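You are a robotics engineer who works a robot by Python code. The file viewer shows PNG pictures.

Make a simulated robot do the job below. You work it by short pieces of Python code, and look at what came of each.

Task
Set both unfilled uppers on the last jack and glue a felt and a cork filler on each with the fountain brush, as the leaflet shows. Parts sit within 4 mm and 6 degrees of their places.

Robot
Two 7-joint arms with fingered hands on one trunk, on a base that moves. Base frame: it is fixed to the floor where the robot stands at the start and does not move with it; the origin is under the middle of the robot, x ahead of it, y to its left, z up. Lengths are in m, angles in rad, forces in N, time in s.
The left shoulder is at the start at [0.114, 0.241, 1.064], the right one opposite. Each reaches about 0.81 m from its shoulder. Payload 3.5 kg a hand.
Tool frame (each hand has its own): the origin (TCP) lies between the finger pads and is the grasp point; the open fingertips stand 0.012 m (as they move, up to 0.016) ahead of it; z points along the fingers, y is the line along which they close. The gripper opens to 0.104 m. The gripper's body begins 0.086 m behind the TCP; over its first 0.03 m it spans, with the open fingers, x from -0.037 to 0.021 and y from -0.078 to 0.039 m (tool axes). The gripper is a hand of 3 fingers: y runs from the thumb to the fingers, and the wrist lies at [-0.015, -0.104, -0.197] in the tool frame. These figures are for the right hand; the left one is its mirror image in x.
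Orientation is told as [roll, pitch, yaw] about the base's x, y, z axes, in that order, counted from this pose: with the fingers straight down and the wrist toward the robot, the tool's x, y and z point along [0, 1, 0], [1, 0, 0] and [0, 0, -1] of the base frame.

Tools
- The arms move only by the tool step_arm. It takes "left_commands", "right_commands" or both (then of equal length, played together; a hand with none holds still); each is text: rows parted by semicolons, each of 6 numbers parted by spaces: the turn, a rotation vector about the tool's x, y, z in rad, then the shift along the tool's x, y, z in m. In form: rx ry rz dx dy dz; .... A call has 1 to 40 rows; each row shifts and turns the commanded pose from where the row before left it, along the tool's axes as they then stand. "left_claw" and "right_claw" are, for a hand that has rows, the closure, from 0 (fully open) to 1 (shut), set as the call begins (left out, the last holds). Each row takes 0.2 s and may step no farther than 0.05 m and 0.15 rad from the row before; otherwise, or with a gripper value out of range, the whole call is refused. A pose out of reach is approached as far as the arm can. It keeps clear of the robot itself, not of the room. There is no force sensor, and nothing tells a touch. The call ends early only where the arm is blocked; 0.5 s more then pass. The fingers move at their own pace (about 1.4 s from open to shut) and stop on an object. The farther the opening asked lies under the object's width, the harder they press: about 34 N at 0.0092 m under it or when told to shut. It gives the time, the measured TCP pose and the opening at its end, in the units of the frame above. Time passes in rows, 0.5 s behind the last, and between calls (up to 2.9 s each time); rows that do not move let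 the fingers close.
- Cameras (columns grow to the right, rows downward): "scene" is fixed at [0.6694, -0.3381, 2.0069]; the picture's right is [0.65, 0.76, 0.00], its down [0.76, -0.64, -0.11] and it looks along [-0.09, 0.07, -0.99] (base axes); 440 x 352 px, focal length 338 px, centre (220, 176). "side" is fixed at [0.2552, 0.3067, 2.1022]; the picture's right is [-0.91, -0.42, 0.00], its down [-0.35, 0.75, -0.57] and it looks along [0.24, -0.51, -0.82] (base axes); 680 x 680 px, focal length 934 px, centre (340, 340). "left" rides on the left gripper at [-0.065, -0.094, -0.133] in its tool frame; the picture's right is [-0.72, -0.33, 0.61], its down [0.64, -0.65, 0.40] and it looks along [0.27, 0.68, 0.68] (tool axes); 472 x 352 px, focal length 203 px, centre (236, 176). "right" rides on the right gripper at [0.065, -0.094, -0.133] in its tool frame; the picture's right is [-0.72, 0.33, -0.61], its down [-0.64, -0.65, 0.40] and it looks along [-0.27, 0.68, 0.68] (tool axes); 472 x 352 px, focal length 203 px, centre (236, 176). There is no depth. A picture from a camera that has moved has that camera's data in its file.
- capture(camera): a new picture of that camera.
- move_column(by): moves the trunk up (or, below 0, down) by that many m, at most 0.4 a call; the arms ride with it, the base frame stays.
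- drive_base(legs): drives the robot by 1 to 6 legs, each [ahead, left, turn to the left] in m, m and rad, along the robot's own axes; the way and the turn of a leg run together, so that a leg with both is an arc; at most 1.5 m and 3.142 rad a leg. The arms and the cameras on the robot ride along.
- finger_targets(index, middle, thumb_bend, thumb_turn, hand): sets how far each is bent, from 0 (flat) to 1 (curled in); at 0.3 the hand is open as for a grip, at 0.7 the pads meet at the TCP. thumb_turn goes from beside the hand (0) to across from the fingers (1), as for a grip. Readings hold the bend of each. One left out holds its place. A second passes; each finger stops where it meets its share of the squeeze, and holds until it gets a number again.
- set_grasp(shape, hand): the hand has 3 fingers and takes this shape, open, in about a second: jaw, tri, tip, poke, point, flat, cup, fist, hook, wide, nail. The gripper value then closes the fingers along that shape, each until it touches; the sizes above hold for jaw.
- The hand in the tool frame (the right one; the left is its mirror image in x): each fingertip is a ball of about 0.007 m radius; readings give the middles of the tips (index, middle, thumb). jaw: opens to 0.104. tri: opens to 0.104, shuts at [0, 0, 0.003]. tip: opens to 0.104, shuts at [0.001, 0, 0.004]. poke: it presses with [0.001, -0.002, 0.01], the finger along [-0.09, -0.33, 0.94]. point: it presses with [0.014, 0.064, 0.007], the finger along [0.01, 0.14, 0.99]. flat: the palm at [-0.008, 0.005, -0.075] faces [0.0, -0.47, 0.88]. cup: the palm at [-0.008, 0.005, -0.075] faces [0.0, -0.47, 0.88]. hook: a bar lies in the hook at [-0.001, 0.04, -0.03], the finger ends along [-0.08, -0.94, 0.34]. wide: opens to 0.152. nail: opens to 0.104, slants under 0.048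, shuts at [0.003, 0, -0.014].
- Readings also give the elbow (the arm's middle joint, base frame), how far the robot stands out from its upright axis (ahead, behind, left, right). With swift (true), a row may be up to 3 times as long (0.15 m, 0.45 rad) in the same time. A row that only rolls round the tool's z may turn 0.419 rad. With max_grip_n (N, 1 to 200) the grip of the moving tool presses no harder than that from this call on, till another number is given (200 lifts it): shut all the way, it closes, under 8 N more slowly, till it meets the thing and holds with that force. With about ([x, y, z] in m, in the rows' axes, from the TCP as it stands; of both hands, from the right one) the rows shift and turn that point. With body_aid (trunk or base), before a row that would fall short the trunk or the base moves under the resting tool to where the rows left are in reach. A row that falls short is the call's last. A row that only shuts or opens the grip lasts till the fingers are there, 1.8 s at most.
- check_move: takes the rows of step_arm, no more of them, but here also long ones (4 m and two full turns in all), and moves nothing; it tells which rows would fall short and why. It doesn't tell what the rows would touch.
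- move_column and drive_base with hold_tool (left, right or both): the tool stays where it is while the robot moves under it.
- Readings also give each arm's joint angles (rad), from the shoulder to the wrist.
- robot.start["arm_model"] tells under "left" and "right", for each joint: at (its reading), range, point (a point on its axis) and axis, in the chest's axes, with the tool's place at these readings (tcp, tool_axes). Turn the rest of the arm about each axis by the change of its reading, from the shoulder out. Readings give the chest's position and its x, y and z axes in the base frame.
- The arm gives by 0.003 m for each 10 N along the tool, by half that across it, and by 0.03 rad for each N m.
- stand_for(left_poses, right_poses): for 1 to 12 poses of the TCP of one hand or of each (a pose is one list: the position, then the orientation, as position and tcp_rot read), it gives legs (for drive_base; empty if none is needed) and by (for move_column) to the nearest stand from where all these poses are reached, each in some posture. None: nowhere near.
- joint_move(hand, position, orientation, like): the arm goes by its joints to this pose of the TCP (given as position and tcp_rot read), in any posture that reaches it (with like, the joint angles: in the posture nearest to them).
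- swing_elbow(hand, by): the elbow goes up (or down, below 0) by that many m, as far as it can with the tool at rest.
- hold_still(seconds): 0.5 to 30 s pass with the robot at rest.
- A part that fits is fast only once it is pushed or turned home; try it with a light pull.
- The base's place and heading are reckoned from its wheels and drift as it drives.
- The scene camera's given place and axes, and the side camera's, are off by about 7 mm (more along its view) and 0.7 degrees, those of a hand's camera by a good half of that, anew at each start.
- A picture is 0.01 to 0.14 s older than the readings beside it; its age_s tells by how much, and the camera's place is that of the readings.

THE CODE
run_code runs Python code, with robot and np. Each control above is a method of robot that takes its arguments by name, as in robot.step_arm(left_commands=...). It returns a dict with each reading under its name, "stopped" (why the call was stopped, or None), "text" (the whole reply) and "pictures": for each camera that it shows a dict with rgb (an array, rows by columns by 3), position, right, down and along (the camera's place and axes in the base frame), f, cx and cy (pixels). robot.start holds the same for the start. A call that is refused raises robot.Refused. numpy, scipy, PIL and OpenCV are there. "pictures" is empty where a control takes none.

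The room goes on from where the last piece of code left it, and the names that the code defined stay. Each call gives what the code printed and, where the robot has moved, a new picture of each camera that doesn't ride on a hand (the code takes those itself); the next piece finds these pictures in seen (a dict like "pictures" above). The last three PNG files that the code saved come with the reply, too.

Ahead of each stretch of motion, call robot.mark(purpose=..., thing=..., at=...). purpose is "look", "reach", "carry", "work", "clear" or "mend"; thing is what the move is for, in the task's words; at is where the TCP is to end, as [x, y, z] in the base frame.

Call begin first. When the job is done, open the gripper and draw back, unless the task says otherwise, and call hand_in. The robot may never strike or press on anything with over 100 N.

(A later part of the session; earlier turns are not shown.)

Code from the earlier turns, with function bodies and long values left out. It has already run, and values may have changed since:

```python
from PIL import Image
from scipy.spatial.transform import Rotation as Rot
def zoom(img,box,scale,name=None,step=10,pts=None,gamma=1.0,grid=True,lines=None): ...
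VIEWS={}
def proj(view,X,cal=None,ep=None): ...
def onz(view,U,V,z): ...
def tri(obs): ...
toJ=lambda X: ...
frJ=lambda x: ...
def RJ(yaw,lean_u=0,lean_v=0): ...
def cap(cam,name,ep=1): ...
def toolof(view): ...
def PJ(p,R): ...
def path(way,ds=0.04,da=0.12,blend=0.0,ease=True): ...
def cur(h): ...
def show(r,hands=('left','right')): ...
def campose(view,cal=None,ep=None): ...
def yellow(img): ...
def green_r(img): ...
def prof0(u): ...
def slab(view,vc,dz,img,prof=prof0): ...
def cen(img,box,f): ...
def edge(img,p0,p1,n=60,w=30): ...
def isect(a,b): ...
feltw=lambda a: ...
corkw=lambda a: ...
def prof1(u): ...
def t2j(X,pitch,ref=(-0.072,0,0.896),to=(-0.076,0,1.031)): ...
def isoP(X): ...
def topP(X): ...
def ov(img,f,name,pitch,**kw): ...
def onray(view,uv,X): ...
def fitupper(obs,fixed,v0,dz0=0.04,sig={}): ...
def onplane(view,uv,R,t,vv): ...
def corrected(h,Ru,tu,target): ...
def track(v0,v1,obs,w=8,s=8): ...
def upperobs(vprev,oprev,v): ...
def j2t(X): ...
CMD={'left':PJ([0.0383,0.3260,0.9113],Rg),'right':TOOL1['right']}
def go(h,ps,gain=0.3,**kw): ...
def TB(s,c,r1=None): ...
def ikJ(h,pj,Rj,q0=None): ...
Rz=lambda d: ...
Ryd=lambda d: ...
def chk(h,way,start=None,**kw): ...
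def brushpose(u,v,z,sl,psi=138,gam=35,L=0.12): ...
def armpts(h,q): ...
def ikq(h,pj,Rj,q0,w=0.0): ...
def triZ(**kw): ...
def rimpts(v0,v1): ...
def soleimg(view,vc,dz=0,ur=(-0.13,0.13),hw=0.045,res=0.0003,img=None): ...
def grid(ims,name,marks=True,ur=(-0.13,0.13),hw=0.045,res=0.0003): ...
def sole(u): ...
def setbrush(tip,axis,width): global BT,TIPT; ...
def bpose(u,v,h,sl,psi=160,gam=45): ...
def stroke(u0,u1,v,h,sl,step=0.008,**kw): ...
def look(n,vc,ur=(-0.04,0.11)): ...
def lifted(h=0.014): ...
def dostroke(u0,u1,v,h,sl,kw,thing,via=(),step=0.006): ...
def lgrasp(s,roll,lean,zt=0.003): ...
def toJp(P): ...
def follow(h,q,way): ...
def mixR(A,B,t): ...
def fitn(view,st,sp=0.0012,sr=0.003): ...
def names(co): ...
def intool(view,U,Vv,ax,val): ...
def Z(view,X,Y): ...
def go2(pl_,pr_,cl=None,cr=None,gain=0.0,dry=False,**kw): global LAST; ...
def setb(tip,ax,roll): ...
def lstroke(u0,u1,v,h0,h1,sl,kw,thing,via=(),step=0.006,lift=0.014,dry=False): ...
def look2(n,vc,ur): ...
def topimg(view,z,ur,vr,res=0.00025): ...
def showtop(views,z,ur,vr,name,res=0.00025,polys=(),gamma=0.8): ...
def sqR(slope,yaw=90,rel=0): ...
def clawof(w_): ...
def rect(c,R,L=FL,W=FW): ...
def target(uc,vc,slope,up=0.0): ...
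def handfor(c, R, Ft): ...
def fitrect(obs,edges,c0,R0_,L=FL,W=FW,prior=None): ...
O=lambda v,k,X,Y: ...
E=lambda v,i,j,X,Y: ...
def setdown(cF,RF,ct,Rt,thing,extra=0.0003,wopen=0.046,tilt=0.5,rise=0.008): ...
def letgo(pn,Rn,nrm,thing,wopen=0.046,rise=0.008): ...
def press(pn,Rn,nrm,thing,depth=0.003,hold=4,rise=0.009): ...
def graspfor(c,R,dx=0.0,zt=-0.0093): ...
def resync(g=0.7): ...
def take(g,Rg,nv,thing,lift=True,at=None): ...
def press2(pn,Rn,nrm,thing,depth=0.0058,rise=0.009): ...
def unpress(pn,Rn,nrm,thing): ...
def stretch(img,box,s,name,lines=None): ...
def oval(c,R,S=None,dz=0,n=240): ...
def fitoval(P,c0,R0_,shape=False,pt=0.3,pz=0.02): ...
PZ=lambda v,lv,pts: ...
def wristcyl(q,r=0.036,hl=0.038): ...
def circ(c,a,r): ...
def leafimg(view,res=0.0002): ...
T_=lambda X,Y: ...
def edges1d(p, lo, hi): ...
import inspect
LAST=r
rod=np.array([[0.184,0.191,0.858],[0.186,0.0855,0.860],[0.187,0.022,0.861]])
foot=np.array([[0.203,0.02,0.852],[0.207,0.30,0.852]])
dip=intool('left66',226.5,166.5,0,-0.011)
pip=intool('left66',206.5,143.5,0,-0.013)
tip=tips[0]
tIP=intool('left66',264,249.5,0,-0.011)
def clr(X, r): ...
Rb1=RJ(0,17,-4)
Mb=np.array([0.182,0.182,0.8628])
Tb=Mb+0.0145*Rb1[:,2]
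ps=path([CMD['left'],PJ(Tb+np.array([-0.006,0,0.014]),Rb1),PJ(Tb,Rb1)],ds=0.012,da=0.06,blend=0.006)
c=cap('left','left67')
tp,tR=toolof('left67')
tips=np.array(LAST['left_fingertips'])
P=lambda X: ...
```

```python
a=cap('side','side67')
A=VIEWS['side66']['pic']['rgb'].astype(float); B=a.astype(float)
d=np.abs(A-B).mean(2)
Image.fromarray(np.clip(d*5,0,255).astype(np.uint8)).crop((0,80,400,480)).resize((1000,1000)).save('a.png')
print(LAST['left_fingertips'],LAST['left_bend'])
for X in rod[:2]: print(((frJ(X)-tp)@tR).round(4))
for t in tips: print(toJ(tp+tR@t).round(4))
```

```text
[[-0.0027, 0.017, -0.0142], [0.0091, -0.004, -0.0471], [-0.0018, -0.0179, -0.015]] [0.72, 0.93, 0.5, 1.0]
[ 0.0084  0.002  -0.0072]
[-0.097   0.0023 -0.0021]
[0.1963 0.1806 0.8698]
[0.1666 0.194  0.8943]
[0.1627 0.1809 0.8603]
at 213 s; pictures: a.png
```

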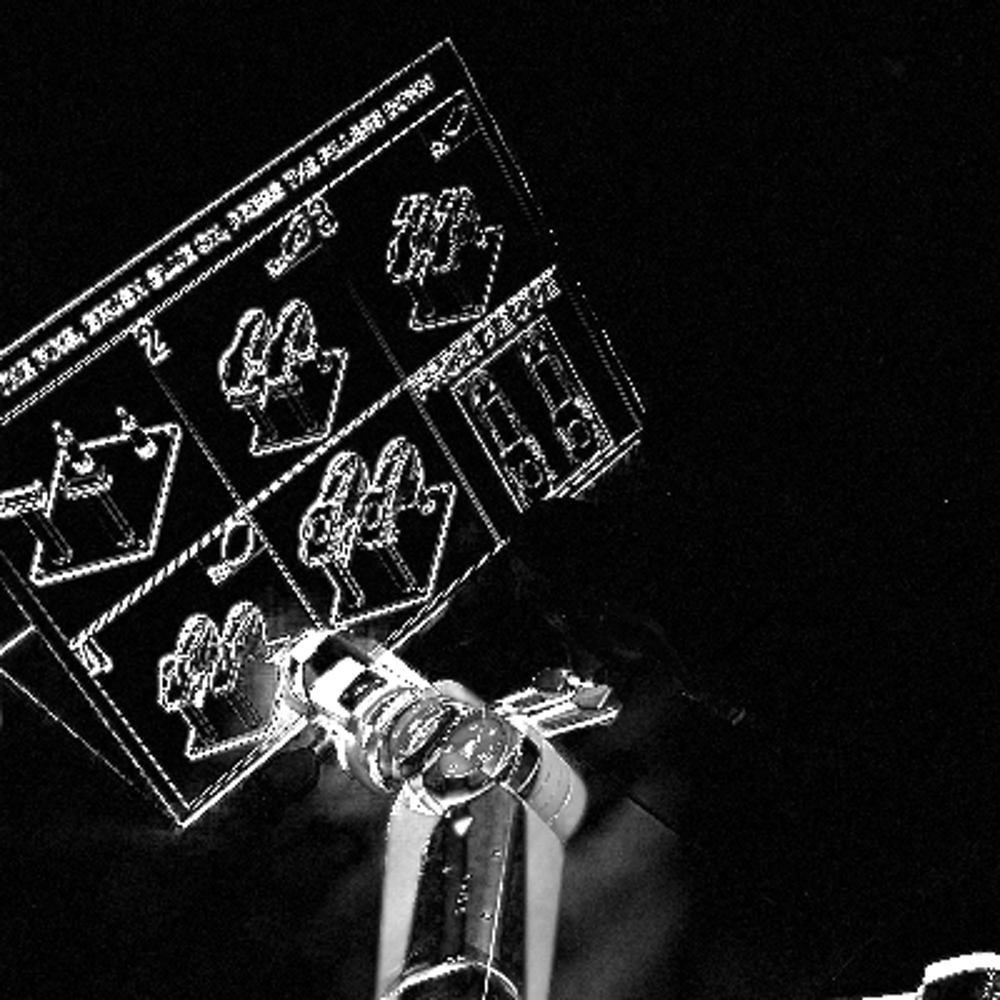

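```python
Tb2=Tb+np.array([-0.0015,0,-0.0028])
r=go('left',[PJ(Tb2,Rb1)],gain=0.0)
r=go('left',[],gain=0.0,claw=1.0,hold=4,max_grip_n=8)
print(LAST['left_fingertips'],LAST['left_opening'])
c=cap('left','left68')
tp,tR=toolof('left68'); tips=np.array(LAST['left_fingertips']); P=lambda X:proj('left68',X)-0.5
rt=np.array([[-0.1,0,-0.0100],[0.02,0,-0.0100]])
zoom(c,(170,110,400,290),5,'c.png',gamma=0.7,pts=list(P(tp+tips@tR.T)),lines=[P(np.array([frJ(x) for x in rod])),P(tp+rt@tR.T)])
```

```text
stopped None t 213.8
left J [0.1851 0.1832 0.8505] rpyJ [ -4.1 -17.    1.4] open 0.0205 q [1.166, 0.677, -1.464, 1.414, 0.267, -0.726, 1.346] elbow [-0.181  0.371  1.093]
[0.2041, -0.3379, -0.251] [0.2442, -0.349, 1.2201]
err J mm [0.4 2.2 4.3] deg [0.11 0.   0.24]
stopped None t 215.9
left J [0.1856 0.182  0.8502] rpyJ [ -3.9 -17.    1.3] open 0.0103 q [1.164, 0.675, -1.464, 1.41, 0.262, -0.724, 1.349] elbow [-0.181  0.371  1.093]
[0.2041, -0.3379, -0.251] [0.2446, -0.3491, 1.22]
[[-0.0035, 0.0126, -0.0136], [0.0088, -0.0041, -0.0554], [-0.0035, -0.0135, -0.0146]] 0.0103
at 216 s; pictures: scene, side, c.png
```

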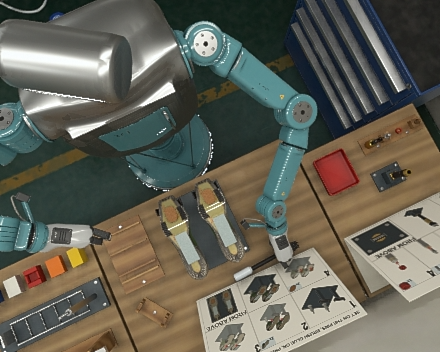

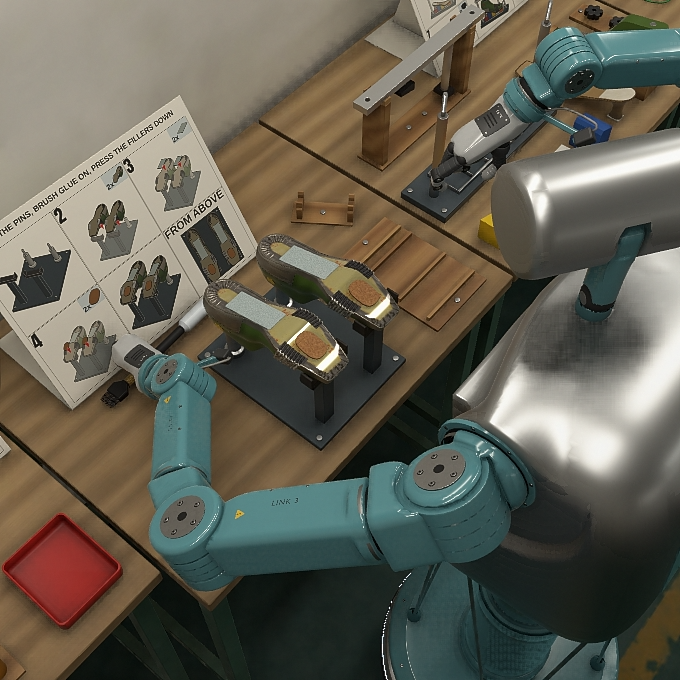

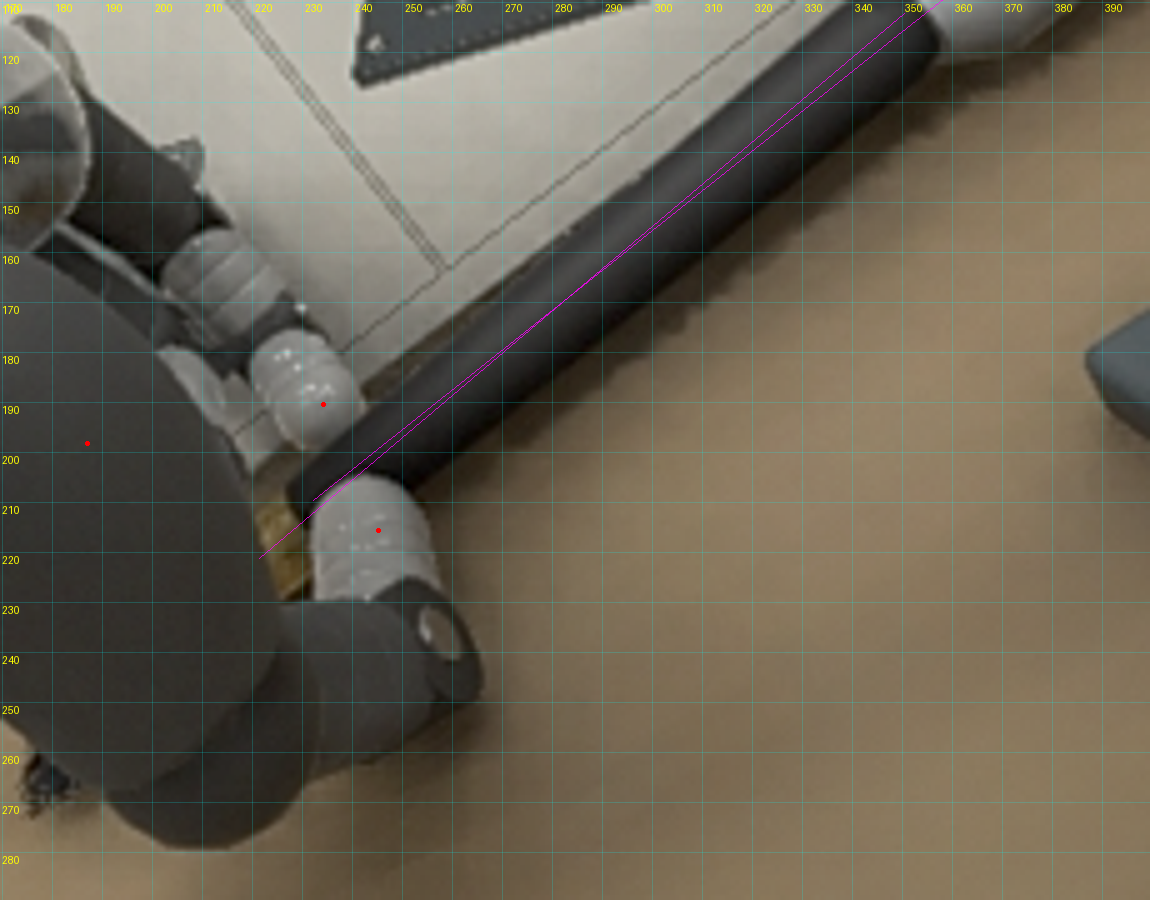

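```python
T0=np.array([0.1848,0.182,0.8502])
Td=T0+np.array([-0.040,0.098,0.008])
robot.mark(purpose='mend',thing='fountain brush: draw it clear of the leaflet and the jack',at=list(frJ(Td)))
ps=path([CMD['left'],PJ(T0+[-0.003,0.002,0.008],Rb1),PJ(T0+[-0.020,0.022,0.009],Rb1),PJ(T0+[-0.038,0.062,0.009],Rb1),PJ(Td,Rb1)],ds=0.014,da=0.06,blend=0.01)
print(len(ps))
r=go('left',ps,gain=0.0)
print(LAST['left_fingertips'],LAST['left_opening'])
c=cap('left','left69'); a=cap('side','side69'); b=cap('scene','scene69')
tp,tR=toolof('left69'); tips=np.array(LAST['left_fingertips']); P=lambda X:proj('left69',X)-0.5
zoom(c,(140,20,472,300),3.5,'c.png',gamma=0.7,step=20,pts=list(P(tp+tips@tR.T)),lines=[P(tp+rt@tR.T)])
zoom(a,(0,300,260,520),4,'a.png',step=20)
zoom(b,(220,190,360,300),7,'b.png',step=10)
```

```text
10
stopped None t 218.3
left J [0.145  0.2809 0.858 ] rpyJ [ -4.  -16.8   1.4] open 0.0094 q [1.131, 0.974, -1.463, 1.573, 0.3, -0.588, 1.318] elbow [-0.237  0.438  1.117]
[0.2041, -0.3379, -0.251] [0.2457, -0.3482, 1.2194]
err J mm [ 0.2  0.9 -0.2] deg [0.16 0.12 0.2 ]
[[-0.0031, 0.0115, -0.0129], [0.009, -0.0027, -0.0582], [-0.0017, -0.0136, -0.0158]] 0.0094
at 218 s; pictures: scene, side, c.png, a.png, b.png
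```

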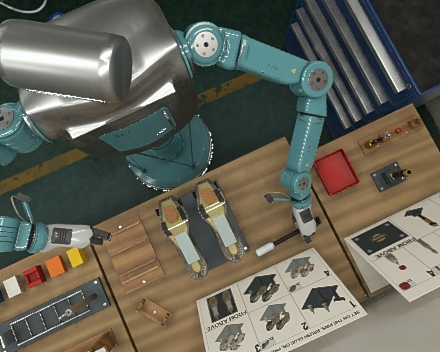

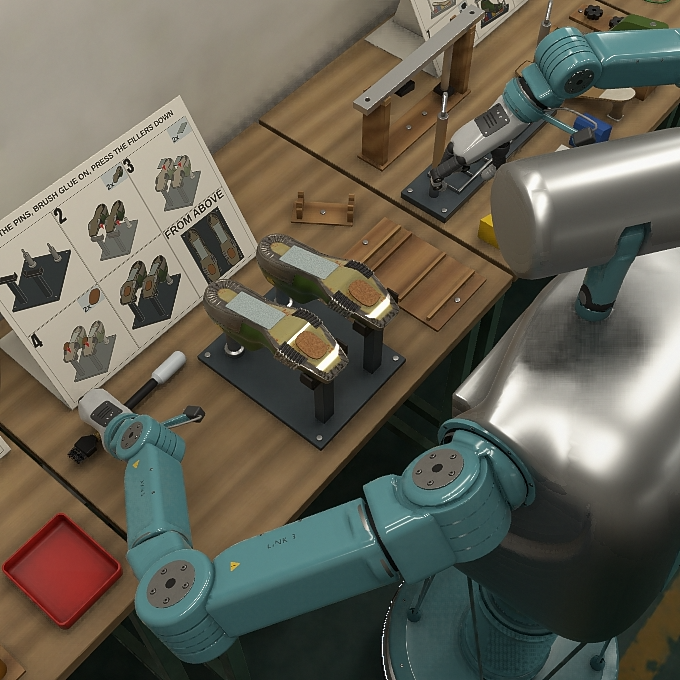

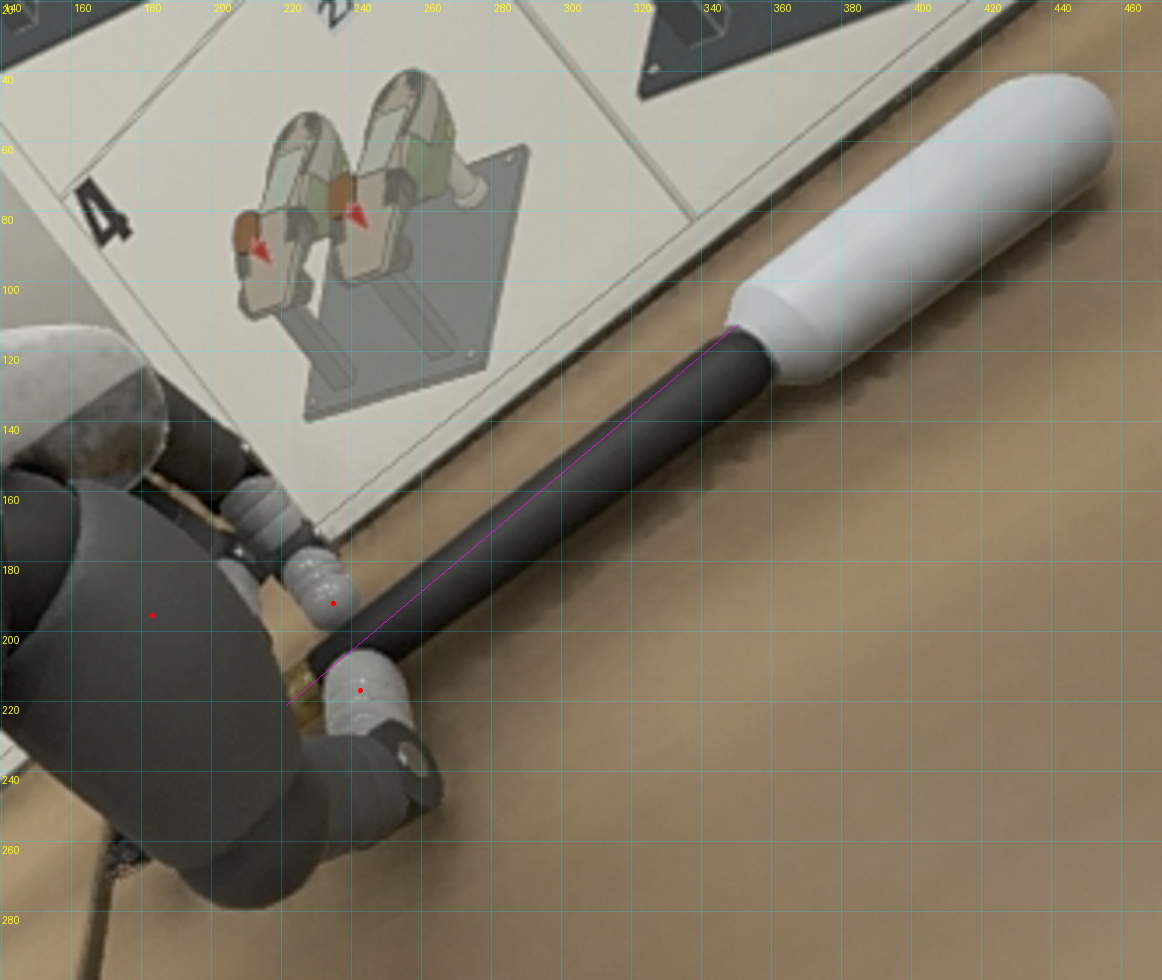

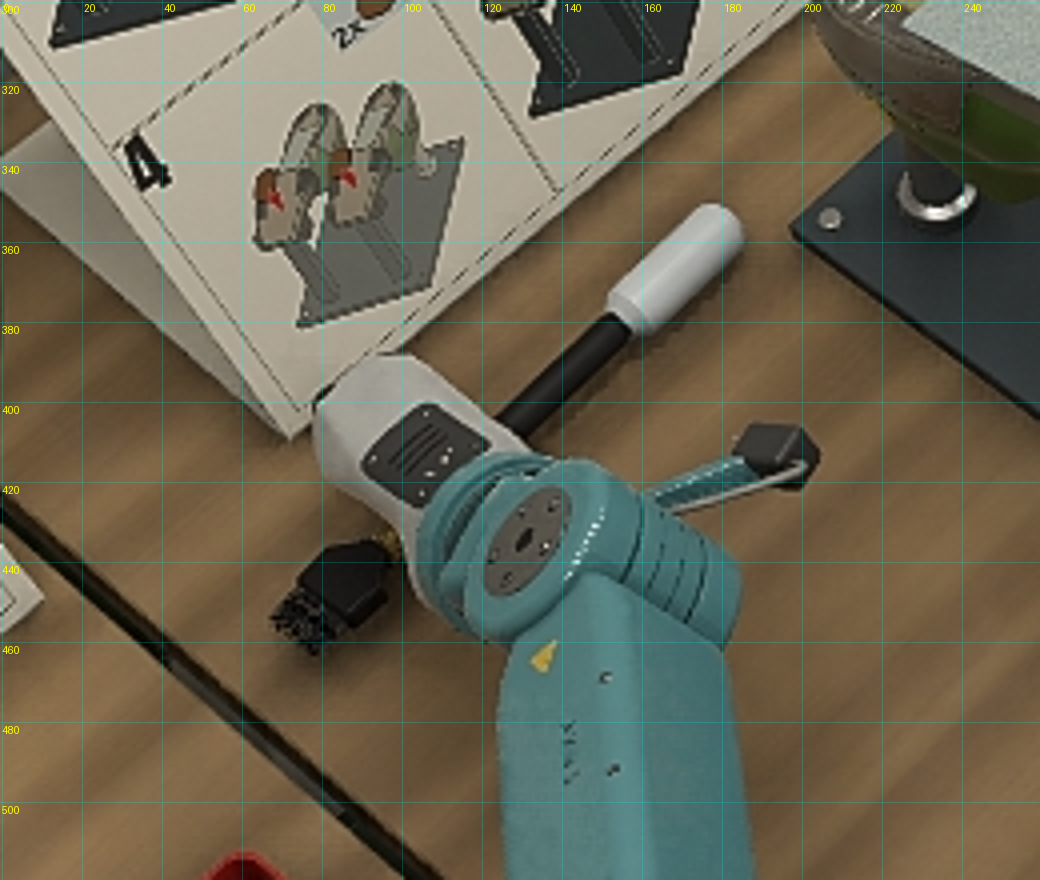

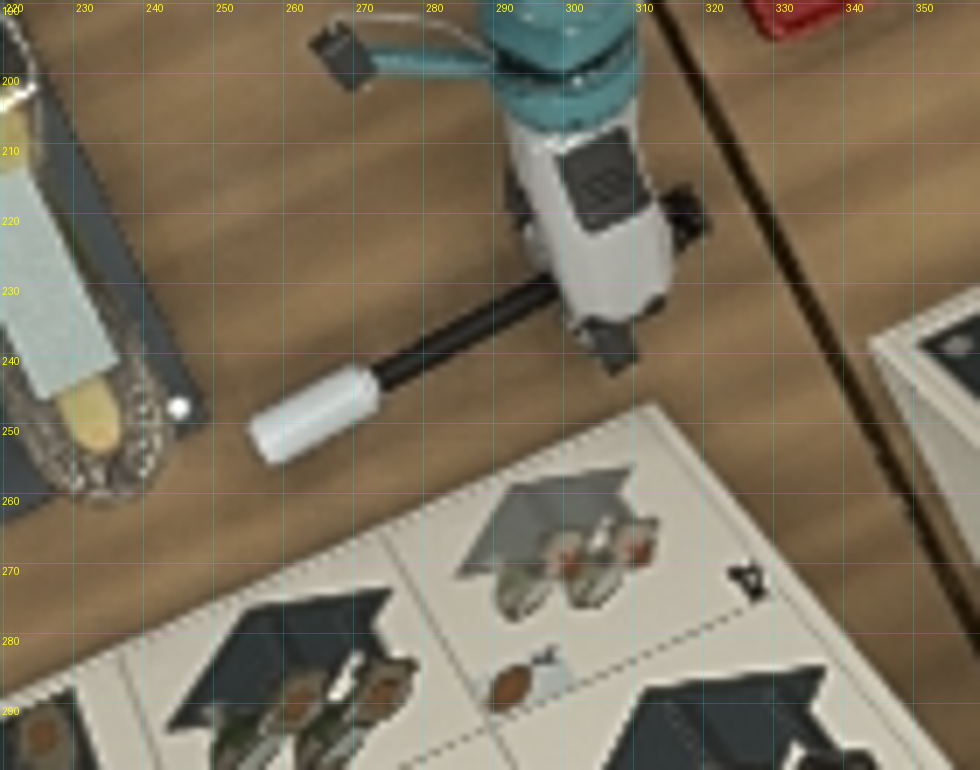

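```python
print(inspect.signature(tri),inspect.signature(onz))
X=tri(left69=(355,118),side69=(154.7,379.3),scene69=(273,243.8)) if False else None
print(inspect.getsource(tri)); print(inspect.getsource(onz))
```

```text
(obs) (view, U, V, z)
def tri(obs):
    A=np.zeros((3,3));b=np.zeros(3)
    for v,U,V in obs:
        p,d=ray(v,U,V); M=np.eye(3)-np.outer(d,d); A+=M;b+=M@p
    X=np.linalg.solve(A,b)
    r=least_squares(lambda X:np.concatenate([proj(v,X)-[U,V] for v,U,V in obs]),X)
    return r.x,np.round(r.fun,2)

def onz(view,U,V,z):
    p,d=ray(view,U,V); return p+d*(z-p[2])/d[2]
at 218 s; pictures: none, as the robot has not moved
```

```python
X,e=tri([('left69',355.5,118.5),('side69',155,379.5),('scene69',273.4,244.2)]); print(toJ(X),e)
for v,U,Vv in [('left69',355.5,118.5),('side69',155,379.5),('scene69',273.4,244.2)]: print(v,toJ(onz(v,U,Vv,0.8635)).round(4))
for v,U,Vv in [('left69',440,56),('side69',179.5,356),('scene69',256.8,253.3)]: print(v,toJ(onz(v,U,Vv,0.861)).round(4))
print('pinch',toJ(tp+tR@np.array([-0.002,-0.001,-0.0095])))
print('mid',toJ(onz('left69',300,161.5,0.8655)),toJ(onz('side69',138,395,0.865)),toJ(onz('scene69',286,237.3,0.865)))
```

```text
[0.14417658 0.18019208 0.86643326] [-0.38  0.13  0.88 -0.11 -0.51  0.4 ]
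left69 [0.148  0.1784 0.8635]
side69 [0.1468 0.1802 0.8635]
scene69 [0.1441 0.1826 0.8635]
left69 [0.1507 0.1182 0.861 ]
side69 [0.1505 0.1237 0.861 ]
scene69 [0.1477 0.1206 0.861 ]
pinch [0.14057171 0.27949949 0.8667635 ]
mid [0.14395555 0.22505019 0.8655    ] [0.14547788 0.2172043  0.865     ] [0.14149698 0.22962643 0.865     ]
at 218 s; pictures: none, as the robot has not moved
```

```python
Rb2=RJ(3,0,0); Mc=np.array([0.1435,0.2245,0.8632]); Tc=Mc+0.0145*Rb2[:,2]+np.array([0.0,0.001,0])
robot.mark(purpose='mend',thing='fountain brush: regrip at its balance point',at=list(frJ(Tc)))
r=go('left',[PJ(Td+[0,0,-0.0035],Rb1),PJ(Td+[0,0,-0.007],Rb1)],gain=0.0)
p0=CMD['left']
Rm=mixR(Rb1,Rb2,0.5); Mm=np.array([0.1420,0.2525,0.869])
ps=[p0,p0]+path([p0,PJ(Mm+0.0145*Rm[:,2],Rm),PJ(Tc,Rb2)],ds=0.018,da=0.08,blend=0.012)
r=go('left',ps,gain=0.0,claw=clawof(0.025))
print(LAST['left_fingertips'],LAST['left_opening'],Tc)
c=cap('left','left70'); a=cap('side','side70'); b=cap('scene','scene70')
tp,tR=toolof('left70'); tips=np.array(LAST['left_fingertips']); P=lambda X:proj('left70',X)-0.5
rt=np.array([[-0.1,0,-0.0102],[0.06,0,-0.0102]])
zoom(c,(140,60,420,300),4,'c.png',gamma=0.7,step=20,pts=list(P(tp+tips@tR.T)),lines=[P(tp+rt@tR.T)])
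zoom(a,(0,300,260,520),4,'a.png',step=20)
```

```text
stopped None t 219.0
left J [0.1445 0.2798 0.8514] rpyJ [ -4.  -16.8   1.4] open 0.0095 q [1.115, 0.96, -1.456, 1.553, 0.279, -0.579, 1.328] elbow [-0.236  0.437  1.112]
[0.2041, -0.3379, -0.251] [0.2457, -0.3482, 1.2194]
err J mm [-0.3 -0.2  0.2] deg [0.16 0.12 0.25]
stopped None t 221.8
left J [0.1436 0.2247 0.8492] rpyJ [0.2 0.2 3.4] open 0.0254 q [1.33, 0.75, -1.592, 1.44, 0.757, -0.881, 1.068] elbow [-0.179  0.39   1.135]
[0.2041, -0.3379, -0.251] [0.2456, -0.3481, 1.2194]
err J mm [ 0.1 -0.8  0.5] deg [0.16 0.24 0.37]
[[-0.0022, 0.0194, -0.0125], [0.0091, -0.0021, -0.0469], [-0.0017, -0.0194, -0.0151]] 0.0254 [0.1435 0.2255 0.8487]
at 222 s; pictures: scene, side, c.png, a.png
```

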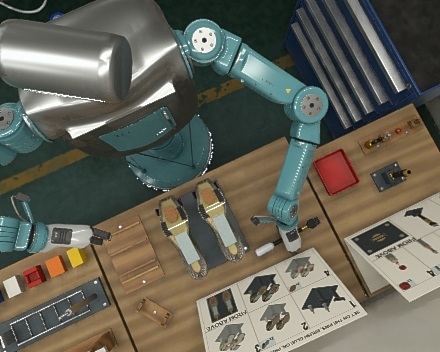

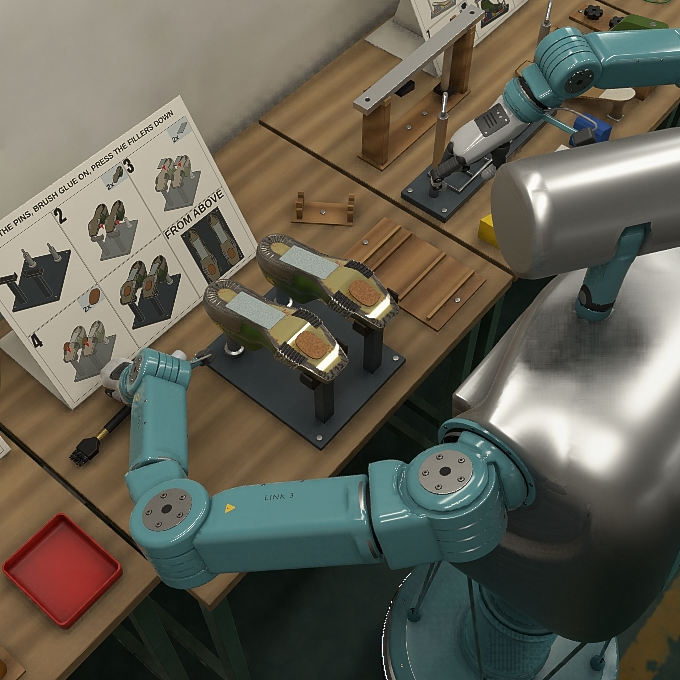

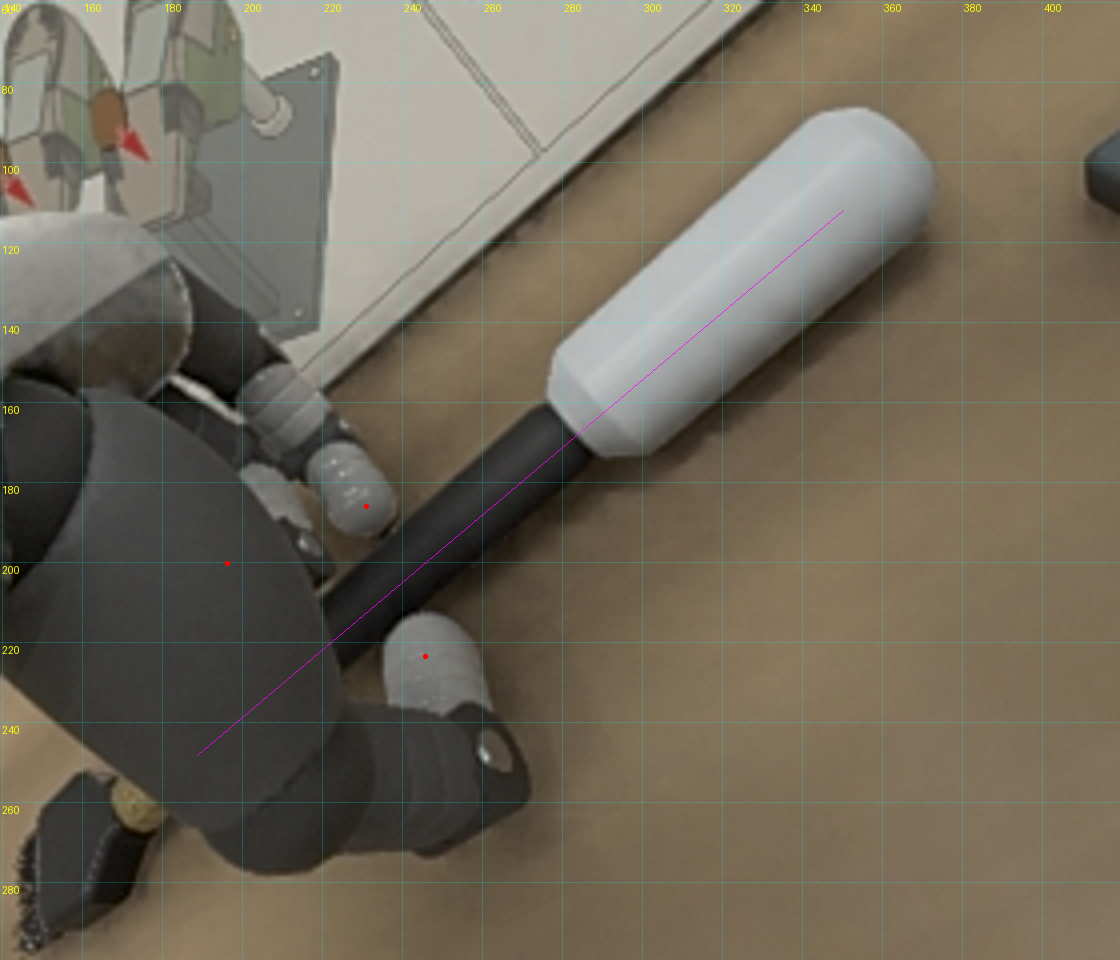

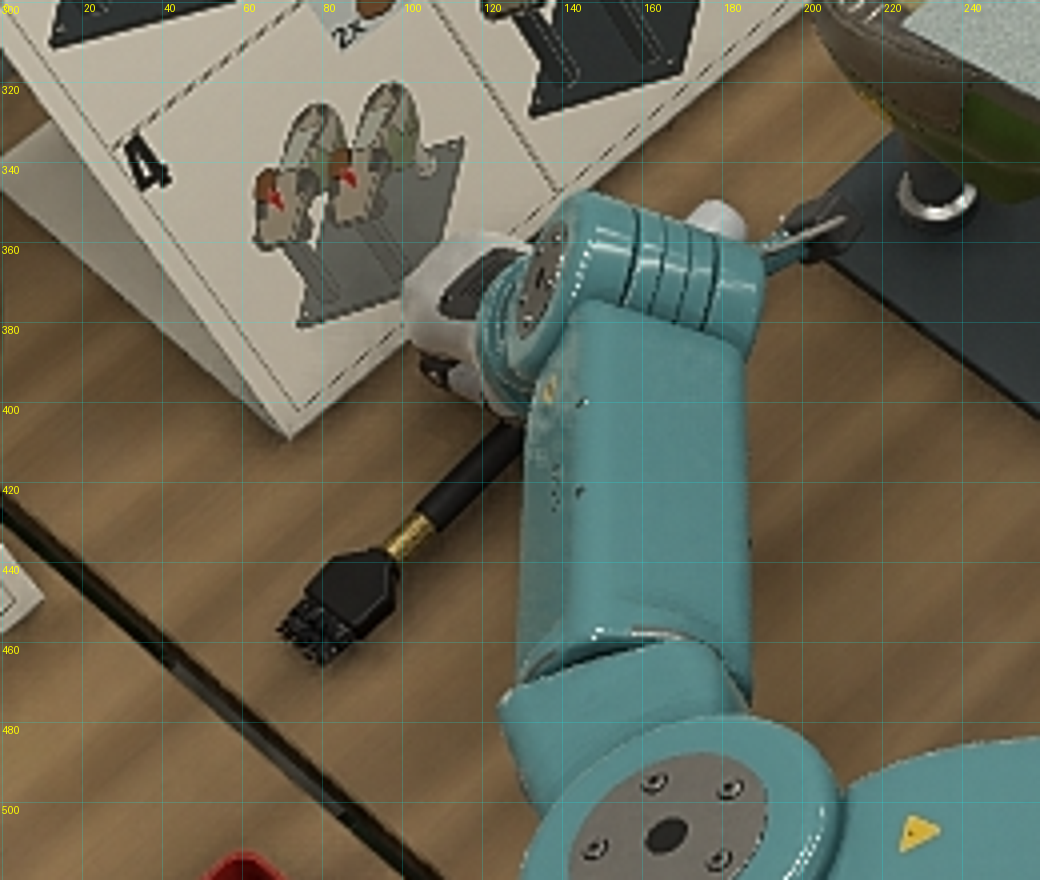

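```python
print([k for k in VIEWS.keys()][:30])
a0=robot.start['pictures']['side']['rgb']
i1=zoom(a0,(230,170,400,250),6,None,grid=False,gamma=0.7); i2=zoom(a,(50,400,220,480),6,None,grid=False,gamma=0.7)
W=Image.new('RGB',(i1.width,i1.height*2)); W.paste(i1,(0,0)); W.paste(i2,(0,i1.height)); W.save('a.png')
cc=np.array(LAST['chest position']); Cc=np.array(LAST['chest axes']).T
qL=np.array(LAST['left_joint angles']); bx=np.array(LAST['robot x, y, heading'][:2]+[0])
Tup=np.array([0.125,0.225,1.09])
o=follow('left',qL,[toJp(cur('left')),(Tup,Rb2)]); print(o); qU=o[0][0]
cc0,Cc0=cc.copy(),Cc.copy()
Tf=np.array([0.163,-0.267,0.878]); Rf=RJ(-55,0,0)
for th in (-35,-40,-45,-50):
    Z_=Rot.from_euler('z',np.radians(th)).as_matrix()
    cc=bx+Z_@(cc0-bx); Cc=Z_@Cc0
    p1=toJ(bx+Z_@(frJ(Tup)-bx)); R1=Z_@Rb2
    o=follow('left',qU,[(p1,R1),(Tf+[0,0,0.06],Rf),(Tf,Rf)])
    print(th,p1.round(3),o[1]); print(armpts('left',o[1][0])[:3].round(3))
cc,Cc=cc0,Cc0
```

```text
['scene0', 'right0', 'left0', 'side0', 'left1', 'right1', 'side1', 'left2', 'left3', 'left4', 'left5', 'side5', 'scene5', 'left5b', 'left5c', 'left6', 'side6', 'left7', 'side7', 'left8', 'side8', 'left9', 'side9', 'left10', 'side10', 'scene10', 'left11', 'left12', 'left13', 'side13']
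[(array([ 1.7 ,  0.86, -1.36,  1.68,  1.11, -1.37,  0.88]), np.float64(0.0), np.float64(0.64))]
-35 [ 0.168 -0.16   1.09 ] (array([ 1.2 ,  0.5 , -1.19,  1.2 ,  0.92, -0.92,  0.35]), np.float64(0.0), np.float64(0.9))
[[-1.000e-03  8.200e-02  1.097e+00]
 [ 5.700e-02 -4.500e-02  1.085e+00]
 [ 1.150e-01 -1.720e-01  1.074e+00]]
-40 [ 0.155 -0.215  1.09 ] (array([ 1.17,  0.66, -1.19,  1.33,  0.91, -0.92,  0.44]), np.float64(0.0), np.float64(1.06))
[[ 0.017  0.089  1.1  ]
 [ 0.067 -0.041  1.088]
 [ 0.117 -0.171  1.075]]
-45 [ 0.137 -0.269  1.09 ] (array([ 1.13,  0.81, -1.18,  1.45,  0.9 , -0.91,  0.52]), np.float64(0.0), np.float64(1.06))
[[ 0.032  0.092  1.106]
 [ 0.074 -0.041  1.091]
 [ 0.116 -0.173  1.075]]
-50 [ 0.115 -0.32   1.09 ] (array([ 1.08,  0.96, -1.16,  1.56,  0.9 , -0.89,  0.59]), np.float64(0.0), np.float64(0.96))
[[ 0.045  0.093  1.115]
 [ 0.079 -0.041  1.096]
 [ 0.114 -0.175  1.077]]
at 222 s; pictures: a.png
```

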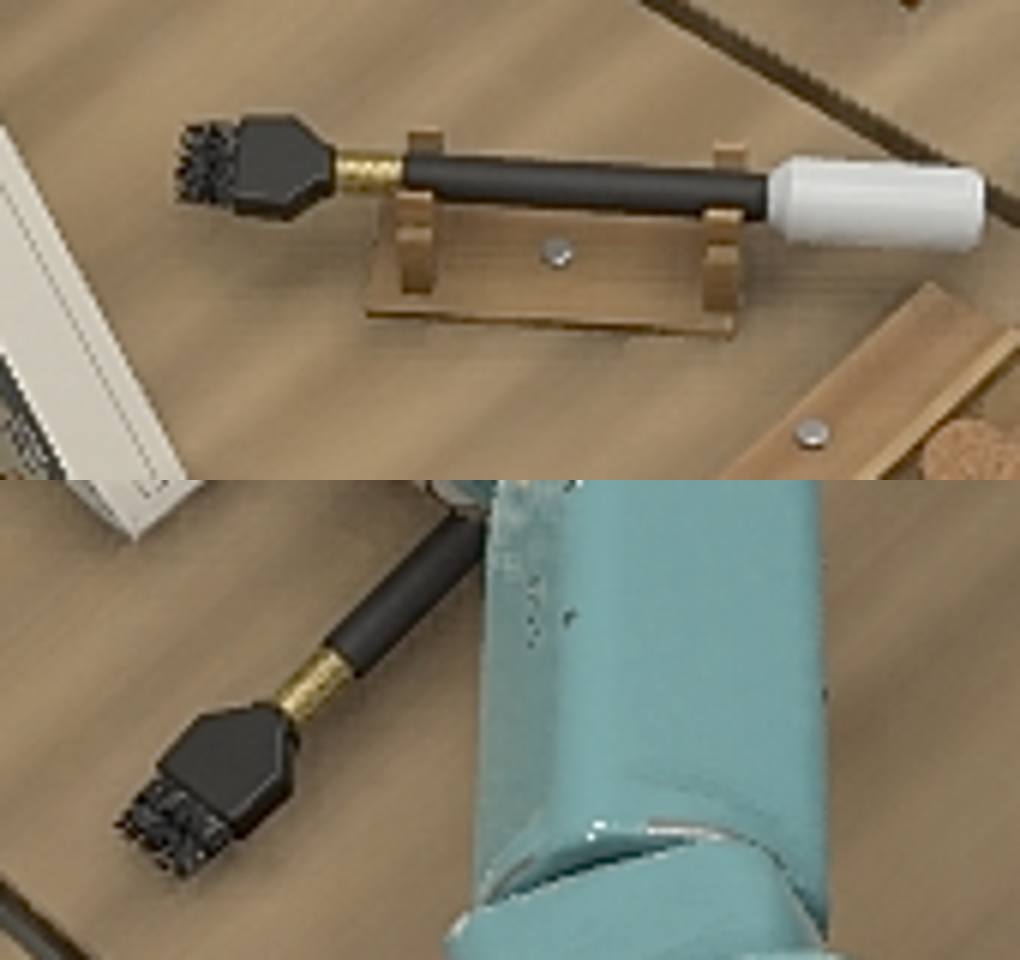

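```python
robot.mark(purpose='mend',thing='fountain brush: pinch and lift',at=list(frJ(Tc+[0,0,0.025])))
p0=CMD['left']
ps=[p0,p0]+[PJ(Tc+[0,0,dz],Rb2) for dz in (0.004,0.011,0.019,0.025)]
r=go('left',ps,gain=0.0,claw=1.0,max_grip_n=8)
print(LAST['left_fingertips'],LAST['left_opening'])
c=cap('left','left71'); a=cap('side','side71')
tp,tR=toolof('left71'); tips=np.array(LAST['left_fingertips']); P=lambda X:proj('left71',X)-0.5
rt=np.array([[-0.1,0,-0.0102],[0.13,0,-0.0102]])
zoom(c,(130,60,410,300),4,'c.png',gamma=0.7,step=20,pts=list(P(tp+tips@tR.T)),lines=[P(tp+rt@tR.T)])
zoom(a,(0,300,260,520),4,'a.png',step=20)
```

```text
stopped None t 224.2
left J [0.1436 0.2253 0.8731] rpyJ [0.1 0.2 3.4] open 0.0075 q [1.367, 0.773, -1.571, 1.487, 0.791, -0.93, 1.047] elbow [-0.179  0.396  1.142]
[0.2041, -0.3379, -0.251] [0.2457, -0.3482, 1.2194]
err J mm [ 0.1 -0.2 -0.6] deg [0.1  0.18 0.37]
[[-0.0028, 0.01, -0.0128], [0.0087, -0.0018, -0.0593], [-0.003, -0.0136, -0.015]] 0.0075
at 224 s; pictures: scene, side, c.png, a.png
```

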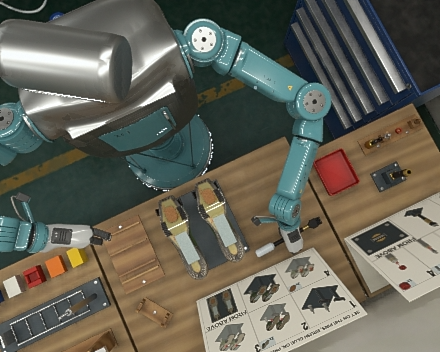

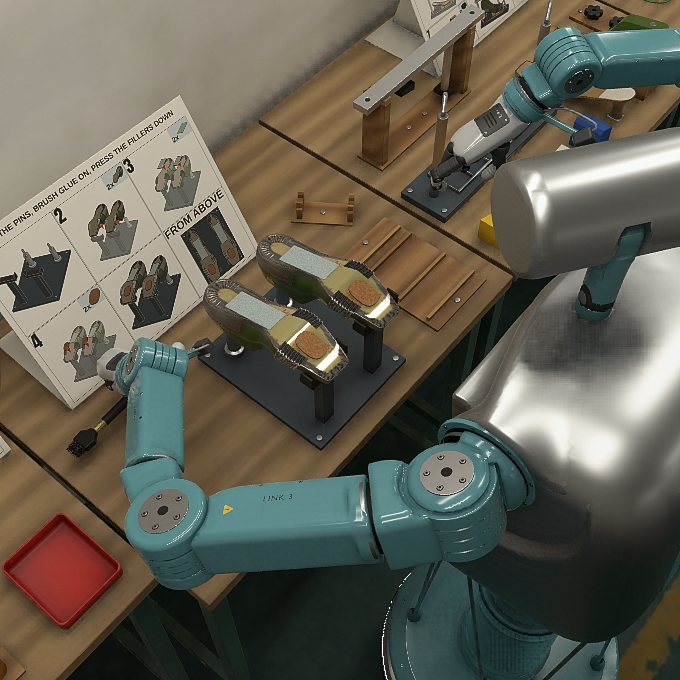

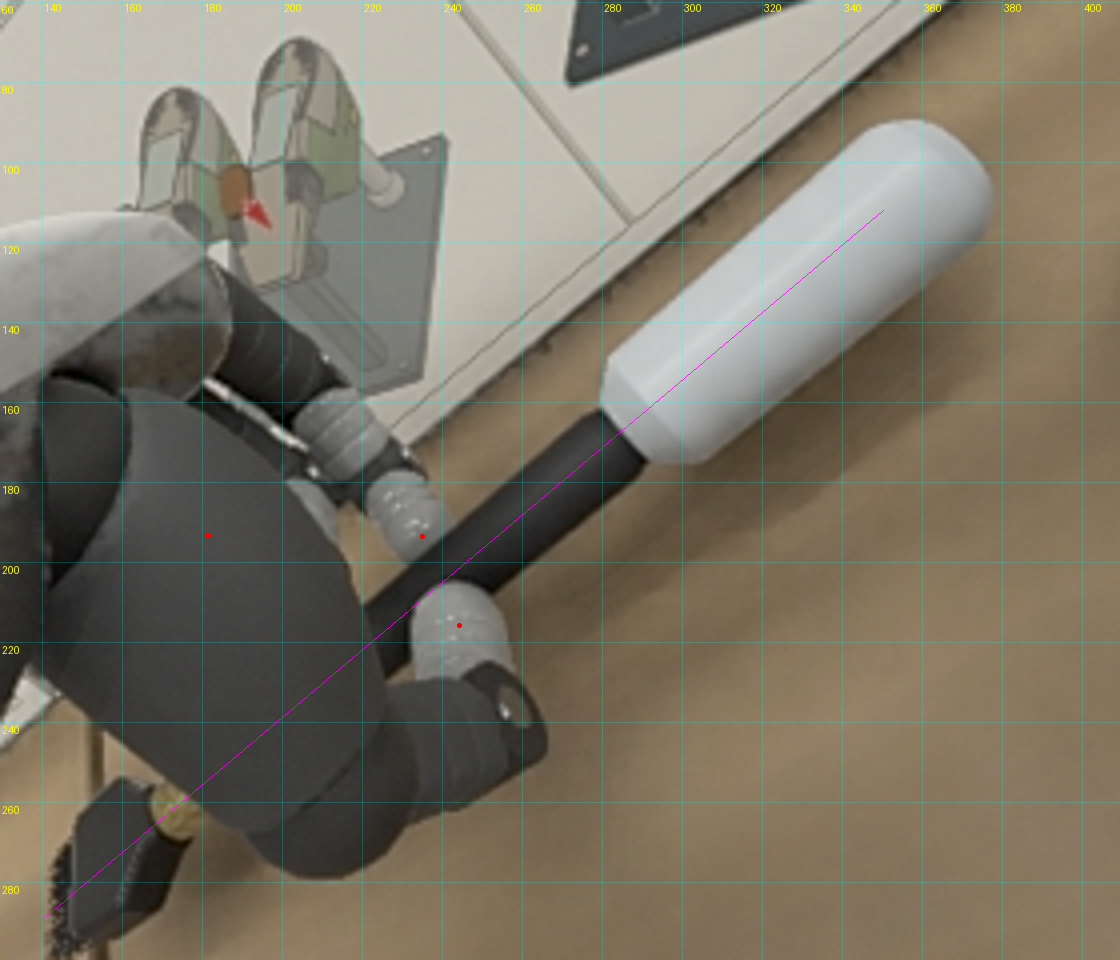

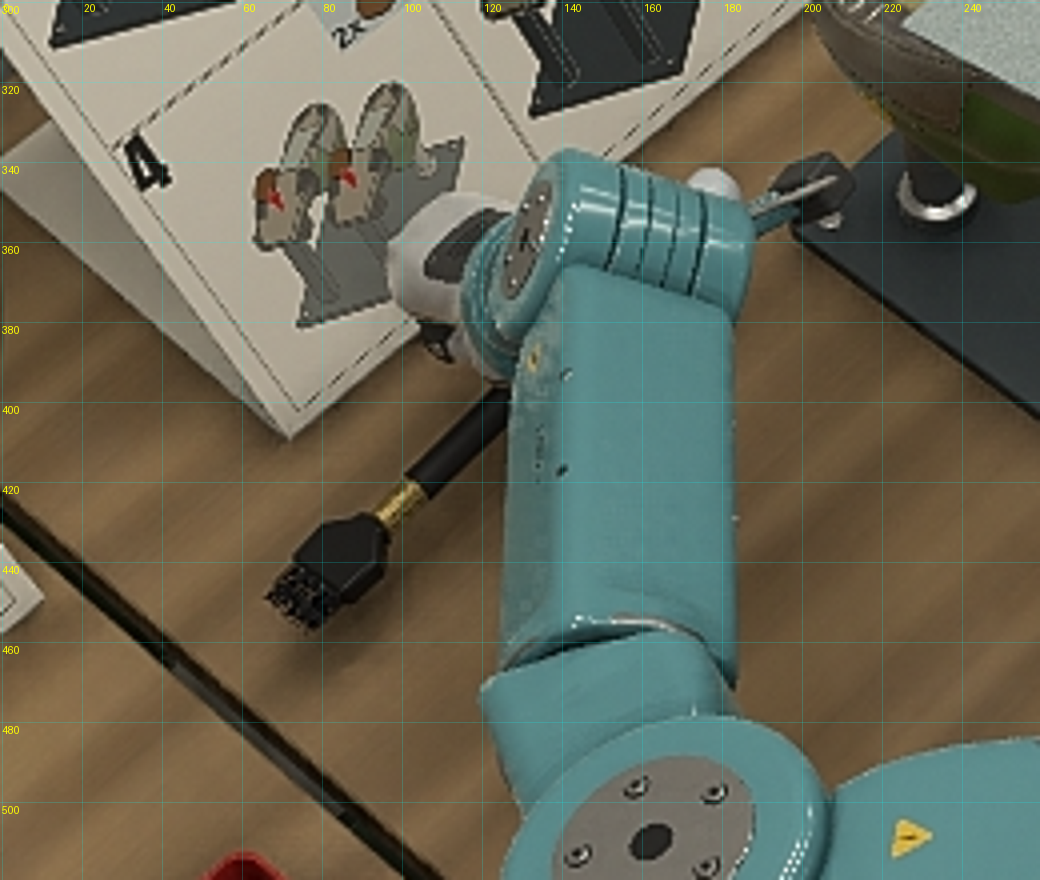

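```python
Tup=np.array([0.128,0.225,1.09])
robot.mark(purpose='mend',thing='fountain brush: carry it back to its cradle',at=list(frJ(np.array([0.163,-0.267,0.878]))))
ps=path([CMD['left'],PJ(np.array([0.143,0.226,0.96]),Rb2),PJ(Tup,Rb2)],ds=0.028,da=0.08,blend=0.03)
r=go('left',ps,gain=0.0)
print(LAST['left_fingertips'],LAST['left_opening'])
c=cap('left','left72'); a=cap('side','side72')
tp,tR=toolof('left72'); tips=np.array(LAST['left_fingertips']); P=lambda X:proj('left72',X)-0.5
zoom(c,(130,60,410,300),4,'c.png',gamma=0.7,step=20,pts=list(P(tp+tips@tR.T)),lines=[P(tp+rt@tR.T)])
```

```text
stopped None t 226.3
left J [0.1265 0.2251 1.0917] rpyJ [0.1 0.2 3.4] open 0.0074 q [1.766, 0.86, -1.45, 1.672, 1.145, -1.33, 0.894] elbow [-0.186  0.416  1.239]
[0.2041, -0.3379, -0.251] [0.2456, -0.3482, 1.2194]
err J mm [-1.5  0.1  1.7] deg [0.1  0.18 0.37]
[[-0.0028, 0.01, -0.0128], [0.0087, -0.0018, -0.0593], [-0.003, -0.0136, -0.015]] 0.0074
at 226 s; pictures: scene, side, c.png
```

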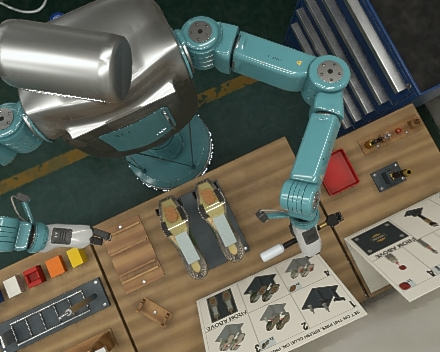

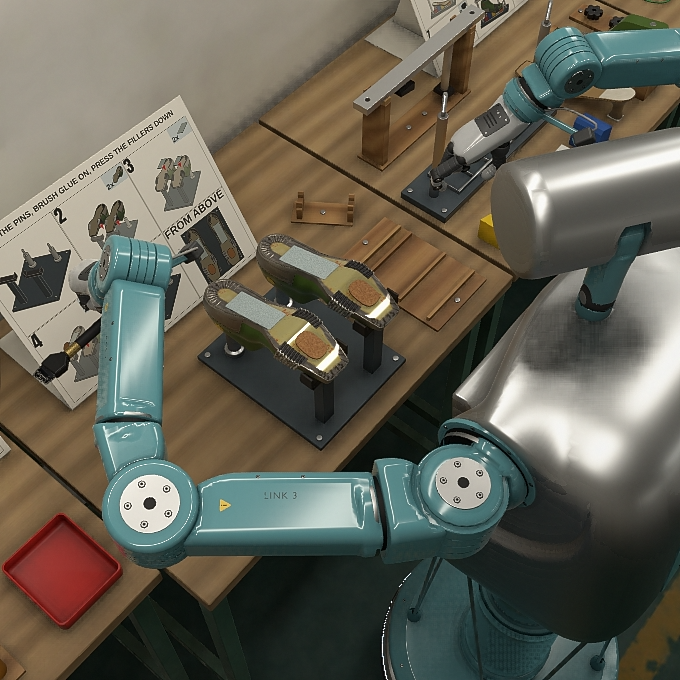

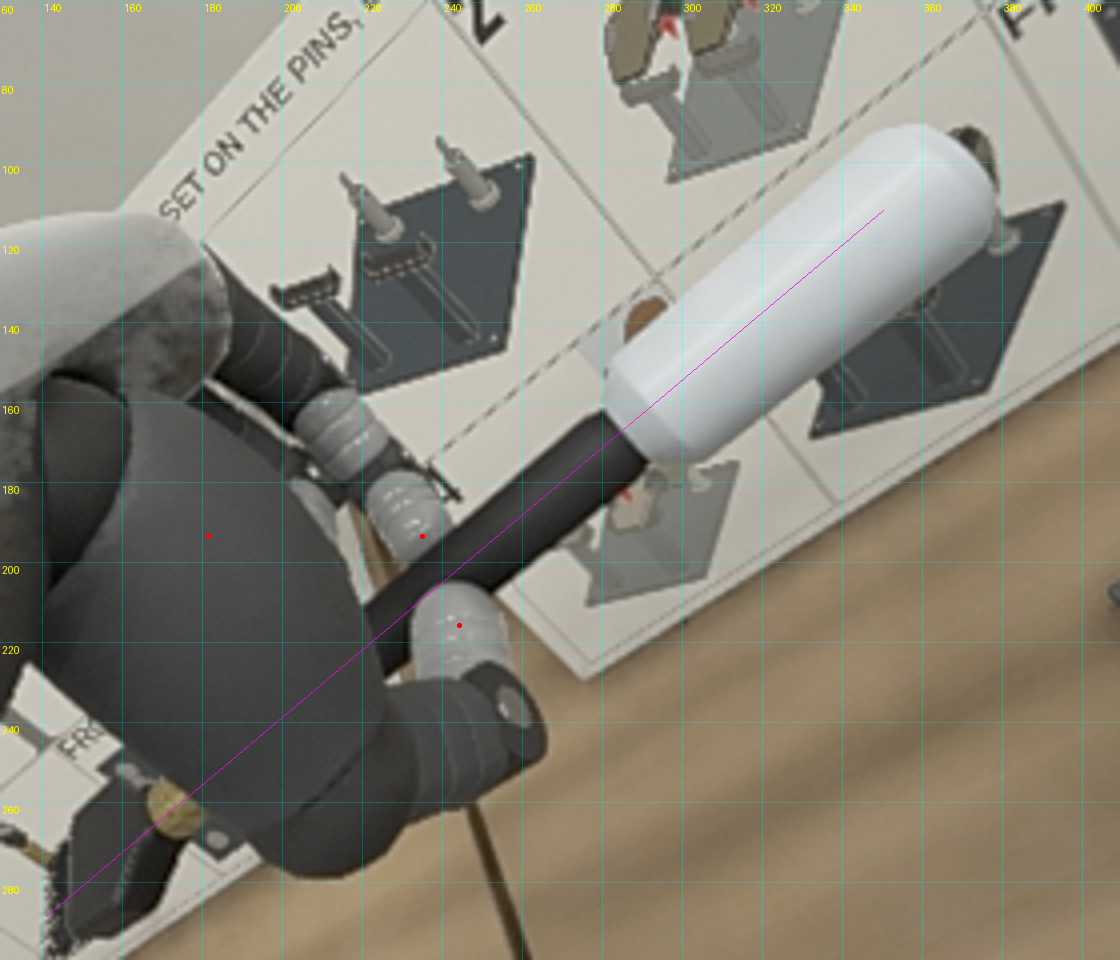

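```python
el=np.array(LAST['right_elbow']); hd=np.array(LAST['right_position'])
arc=lambda X,z=None:np.array([bx+Rot.from_euler('z',np.radians(t)).as_matrix()@(np.array([X[0],X[1],X[2] if z is None else z])-bx) for t in np.linspace(0,-45,10)])
for v,f,s in (('side0','a.png',1.4),('scene0','b.png',2.2)):
    im=VIEWS[v]['pic']['rgb']
    zoom(im,(0,0,im.shape[1],im.shape[0]),s,f,grid=False,gamma=0.7,lines=[proj(v,arc(el)),proj(v,arc(hd)),proj(v,arc(el,0)),proj(v,arc(hd,0))])
c=cap('right','right72'); Image.fromarray(c).resize((944,704)).save('c.png')
print(arc(el)[-1],arc(hd)[-1])
```

```text
[-0.18700076 -0.72645518  1.2357    ] [ 0.20438284 -0.75961848  1.1209    ]
at 226 s; pictures: a.png, b.png, c.png
```

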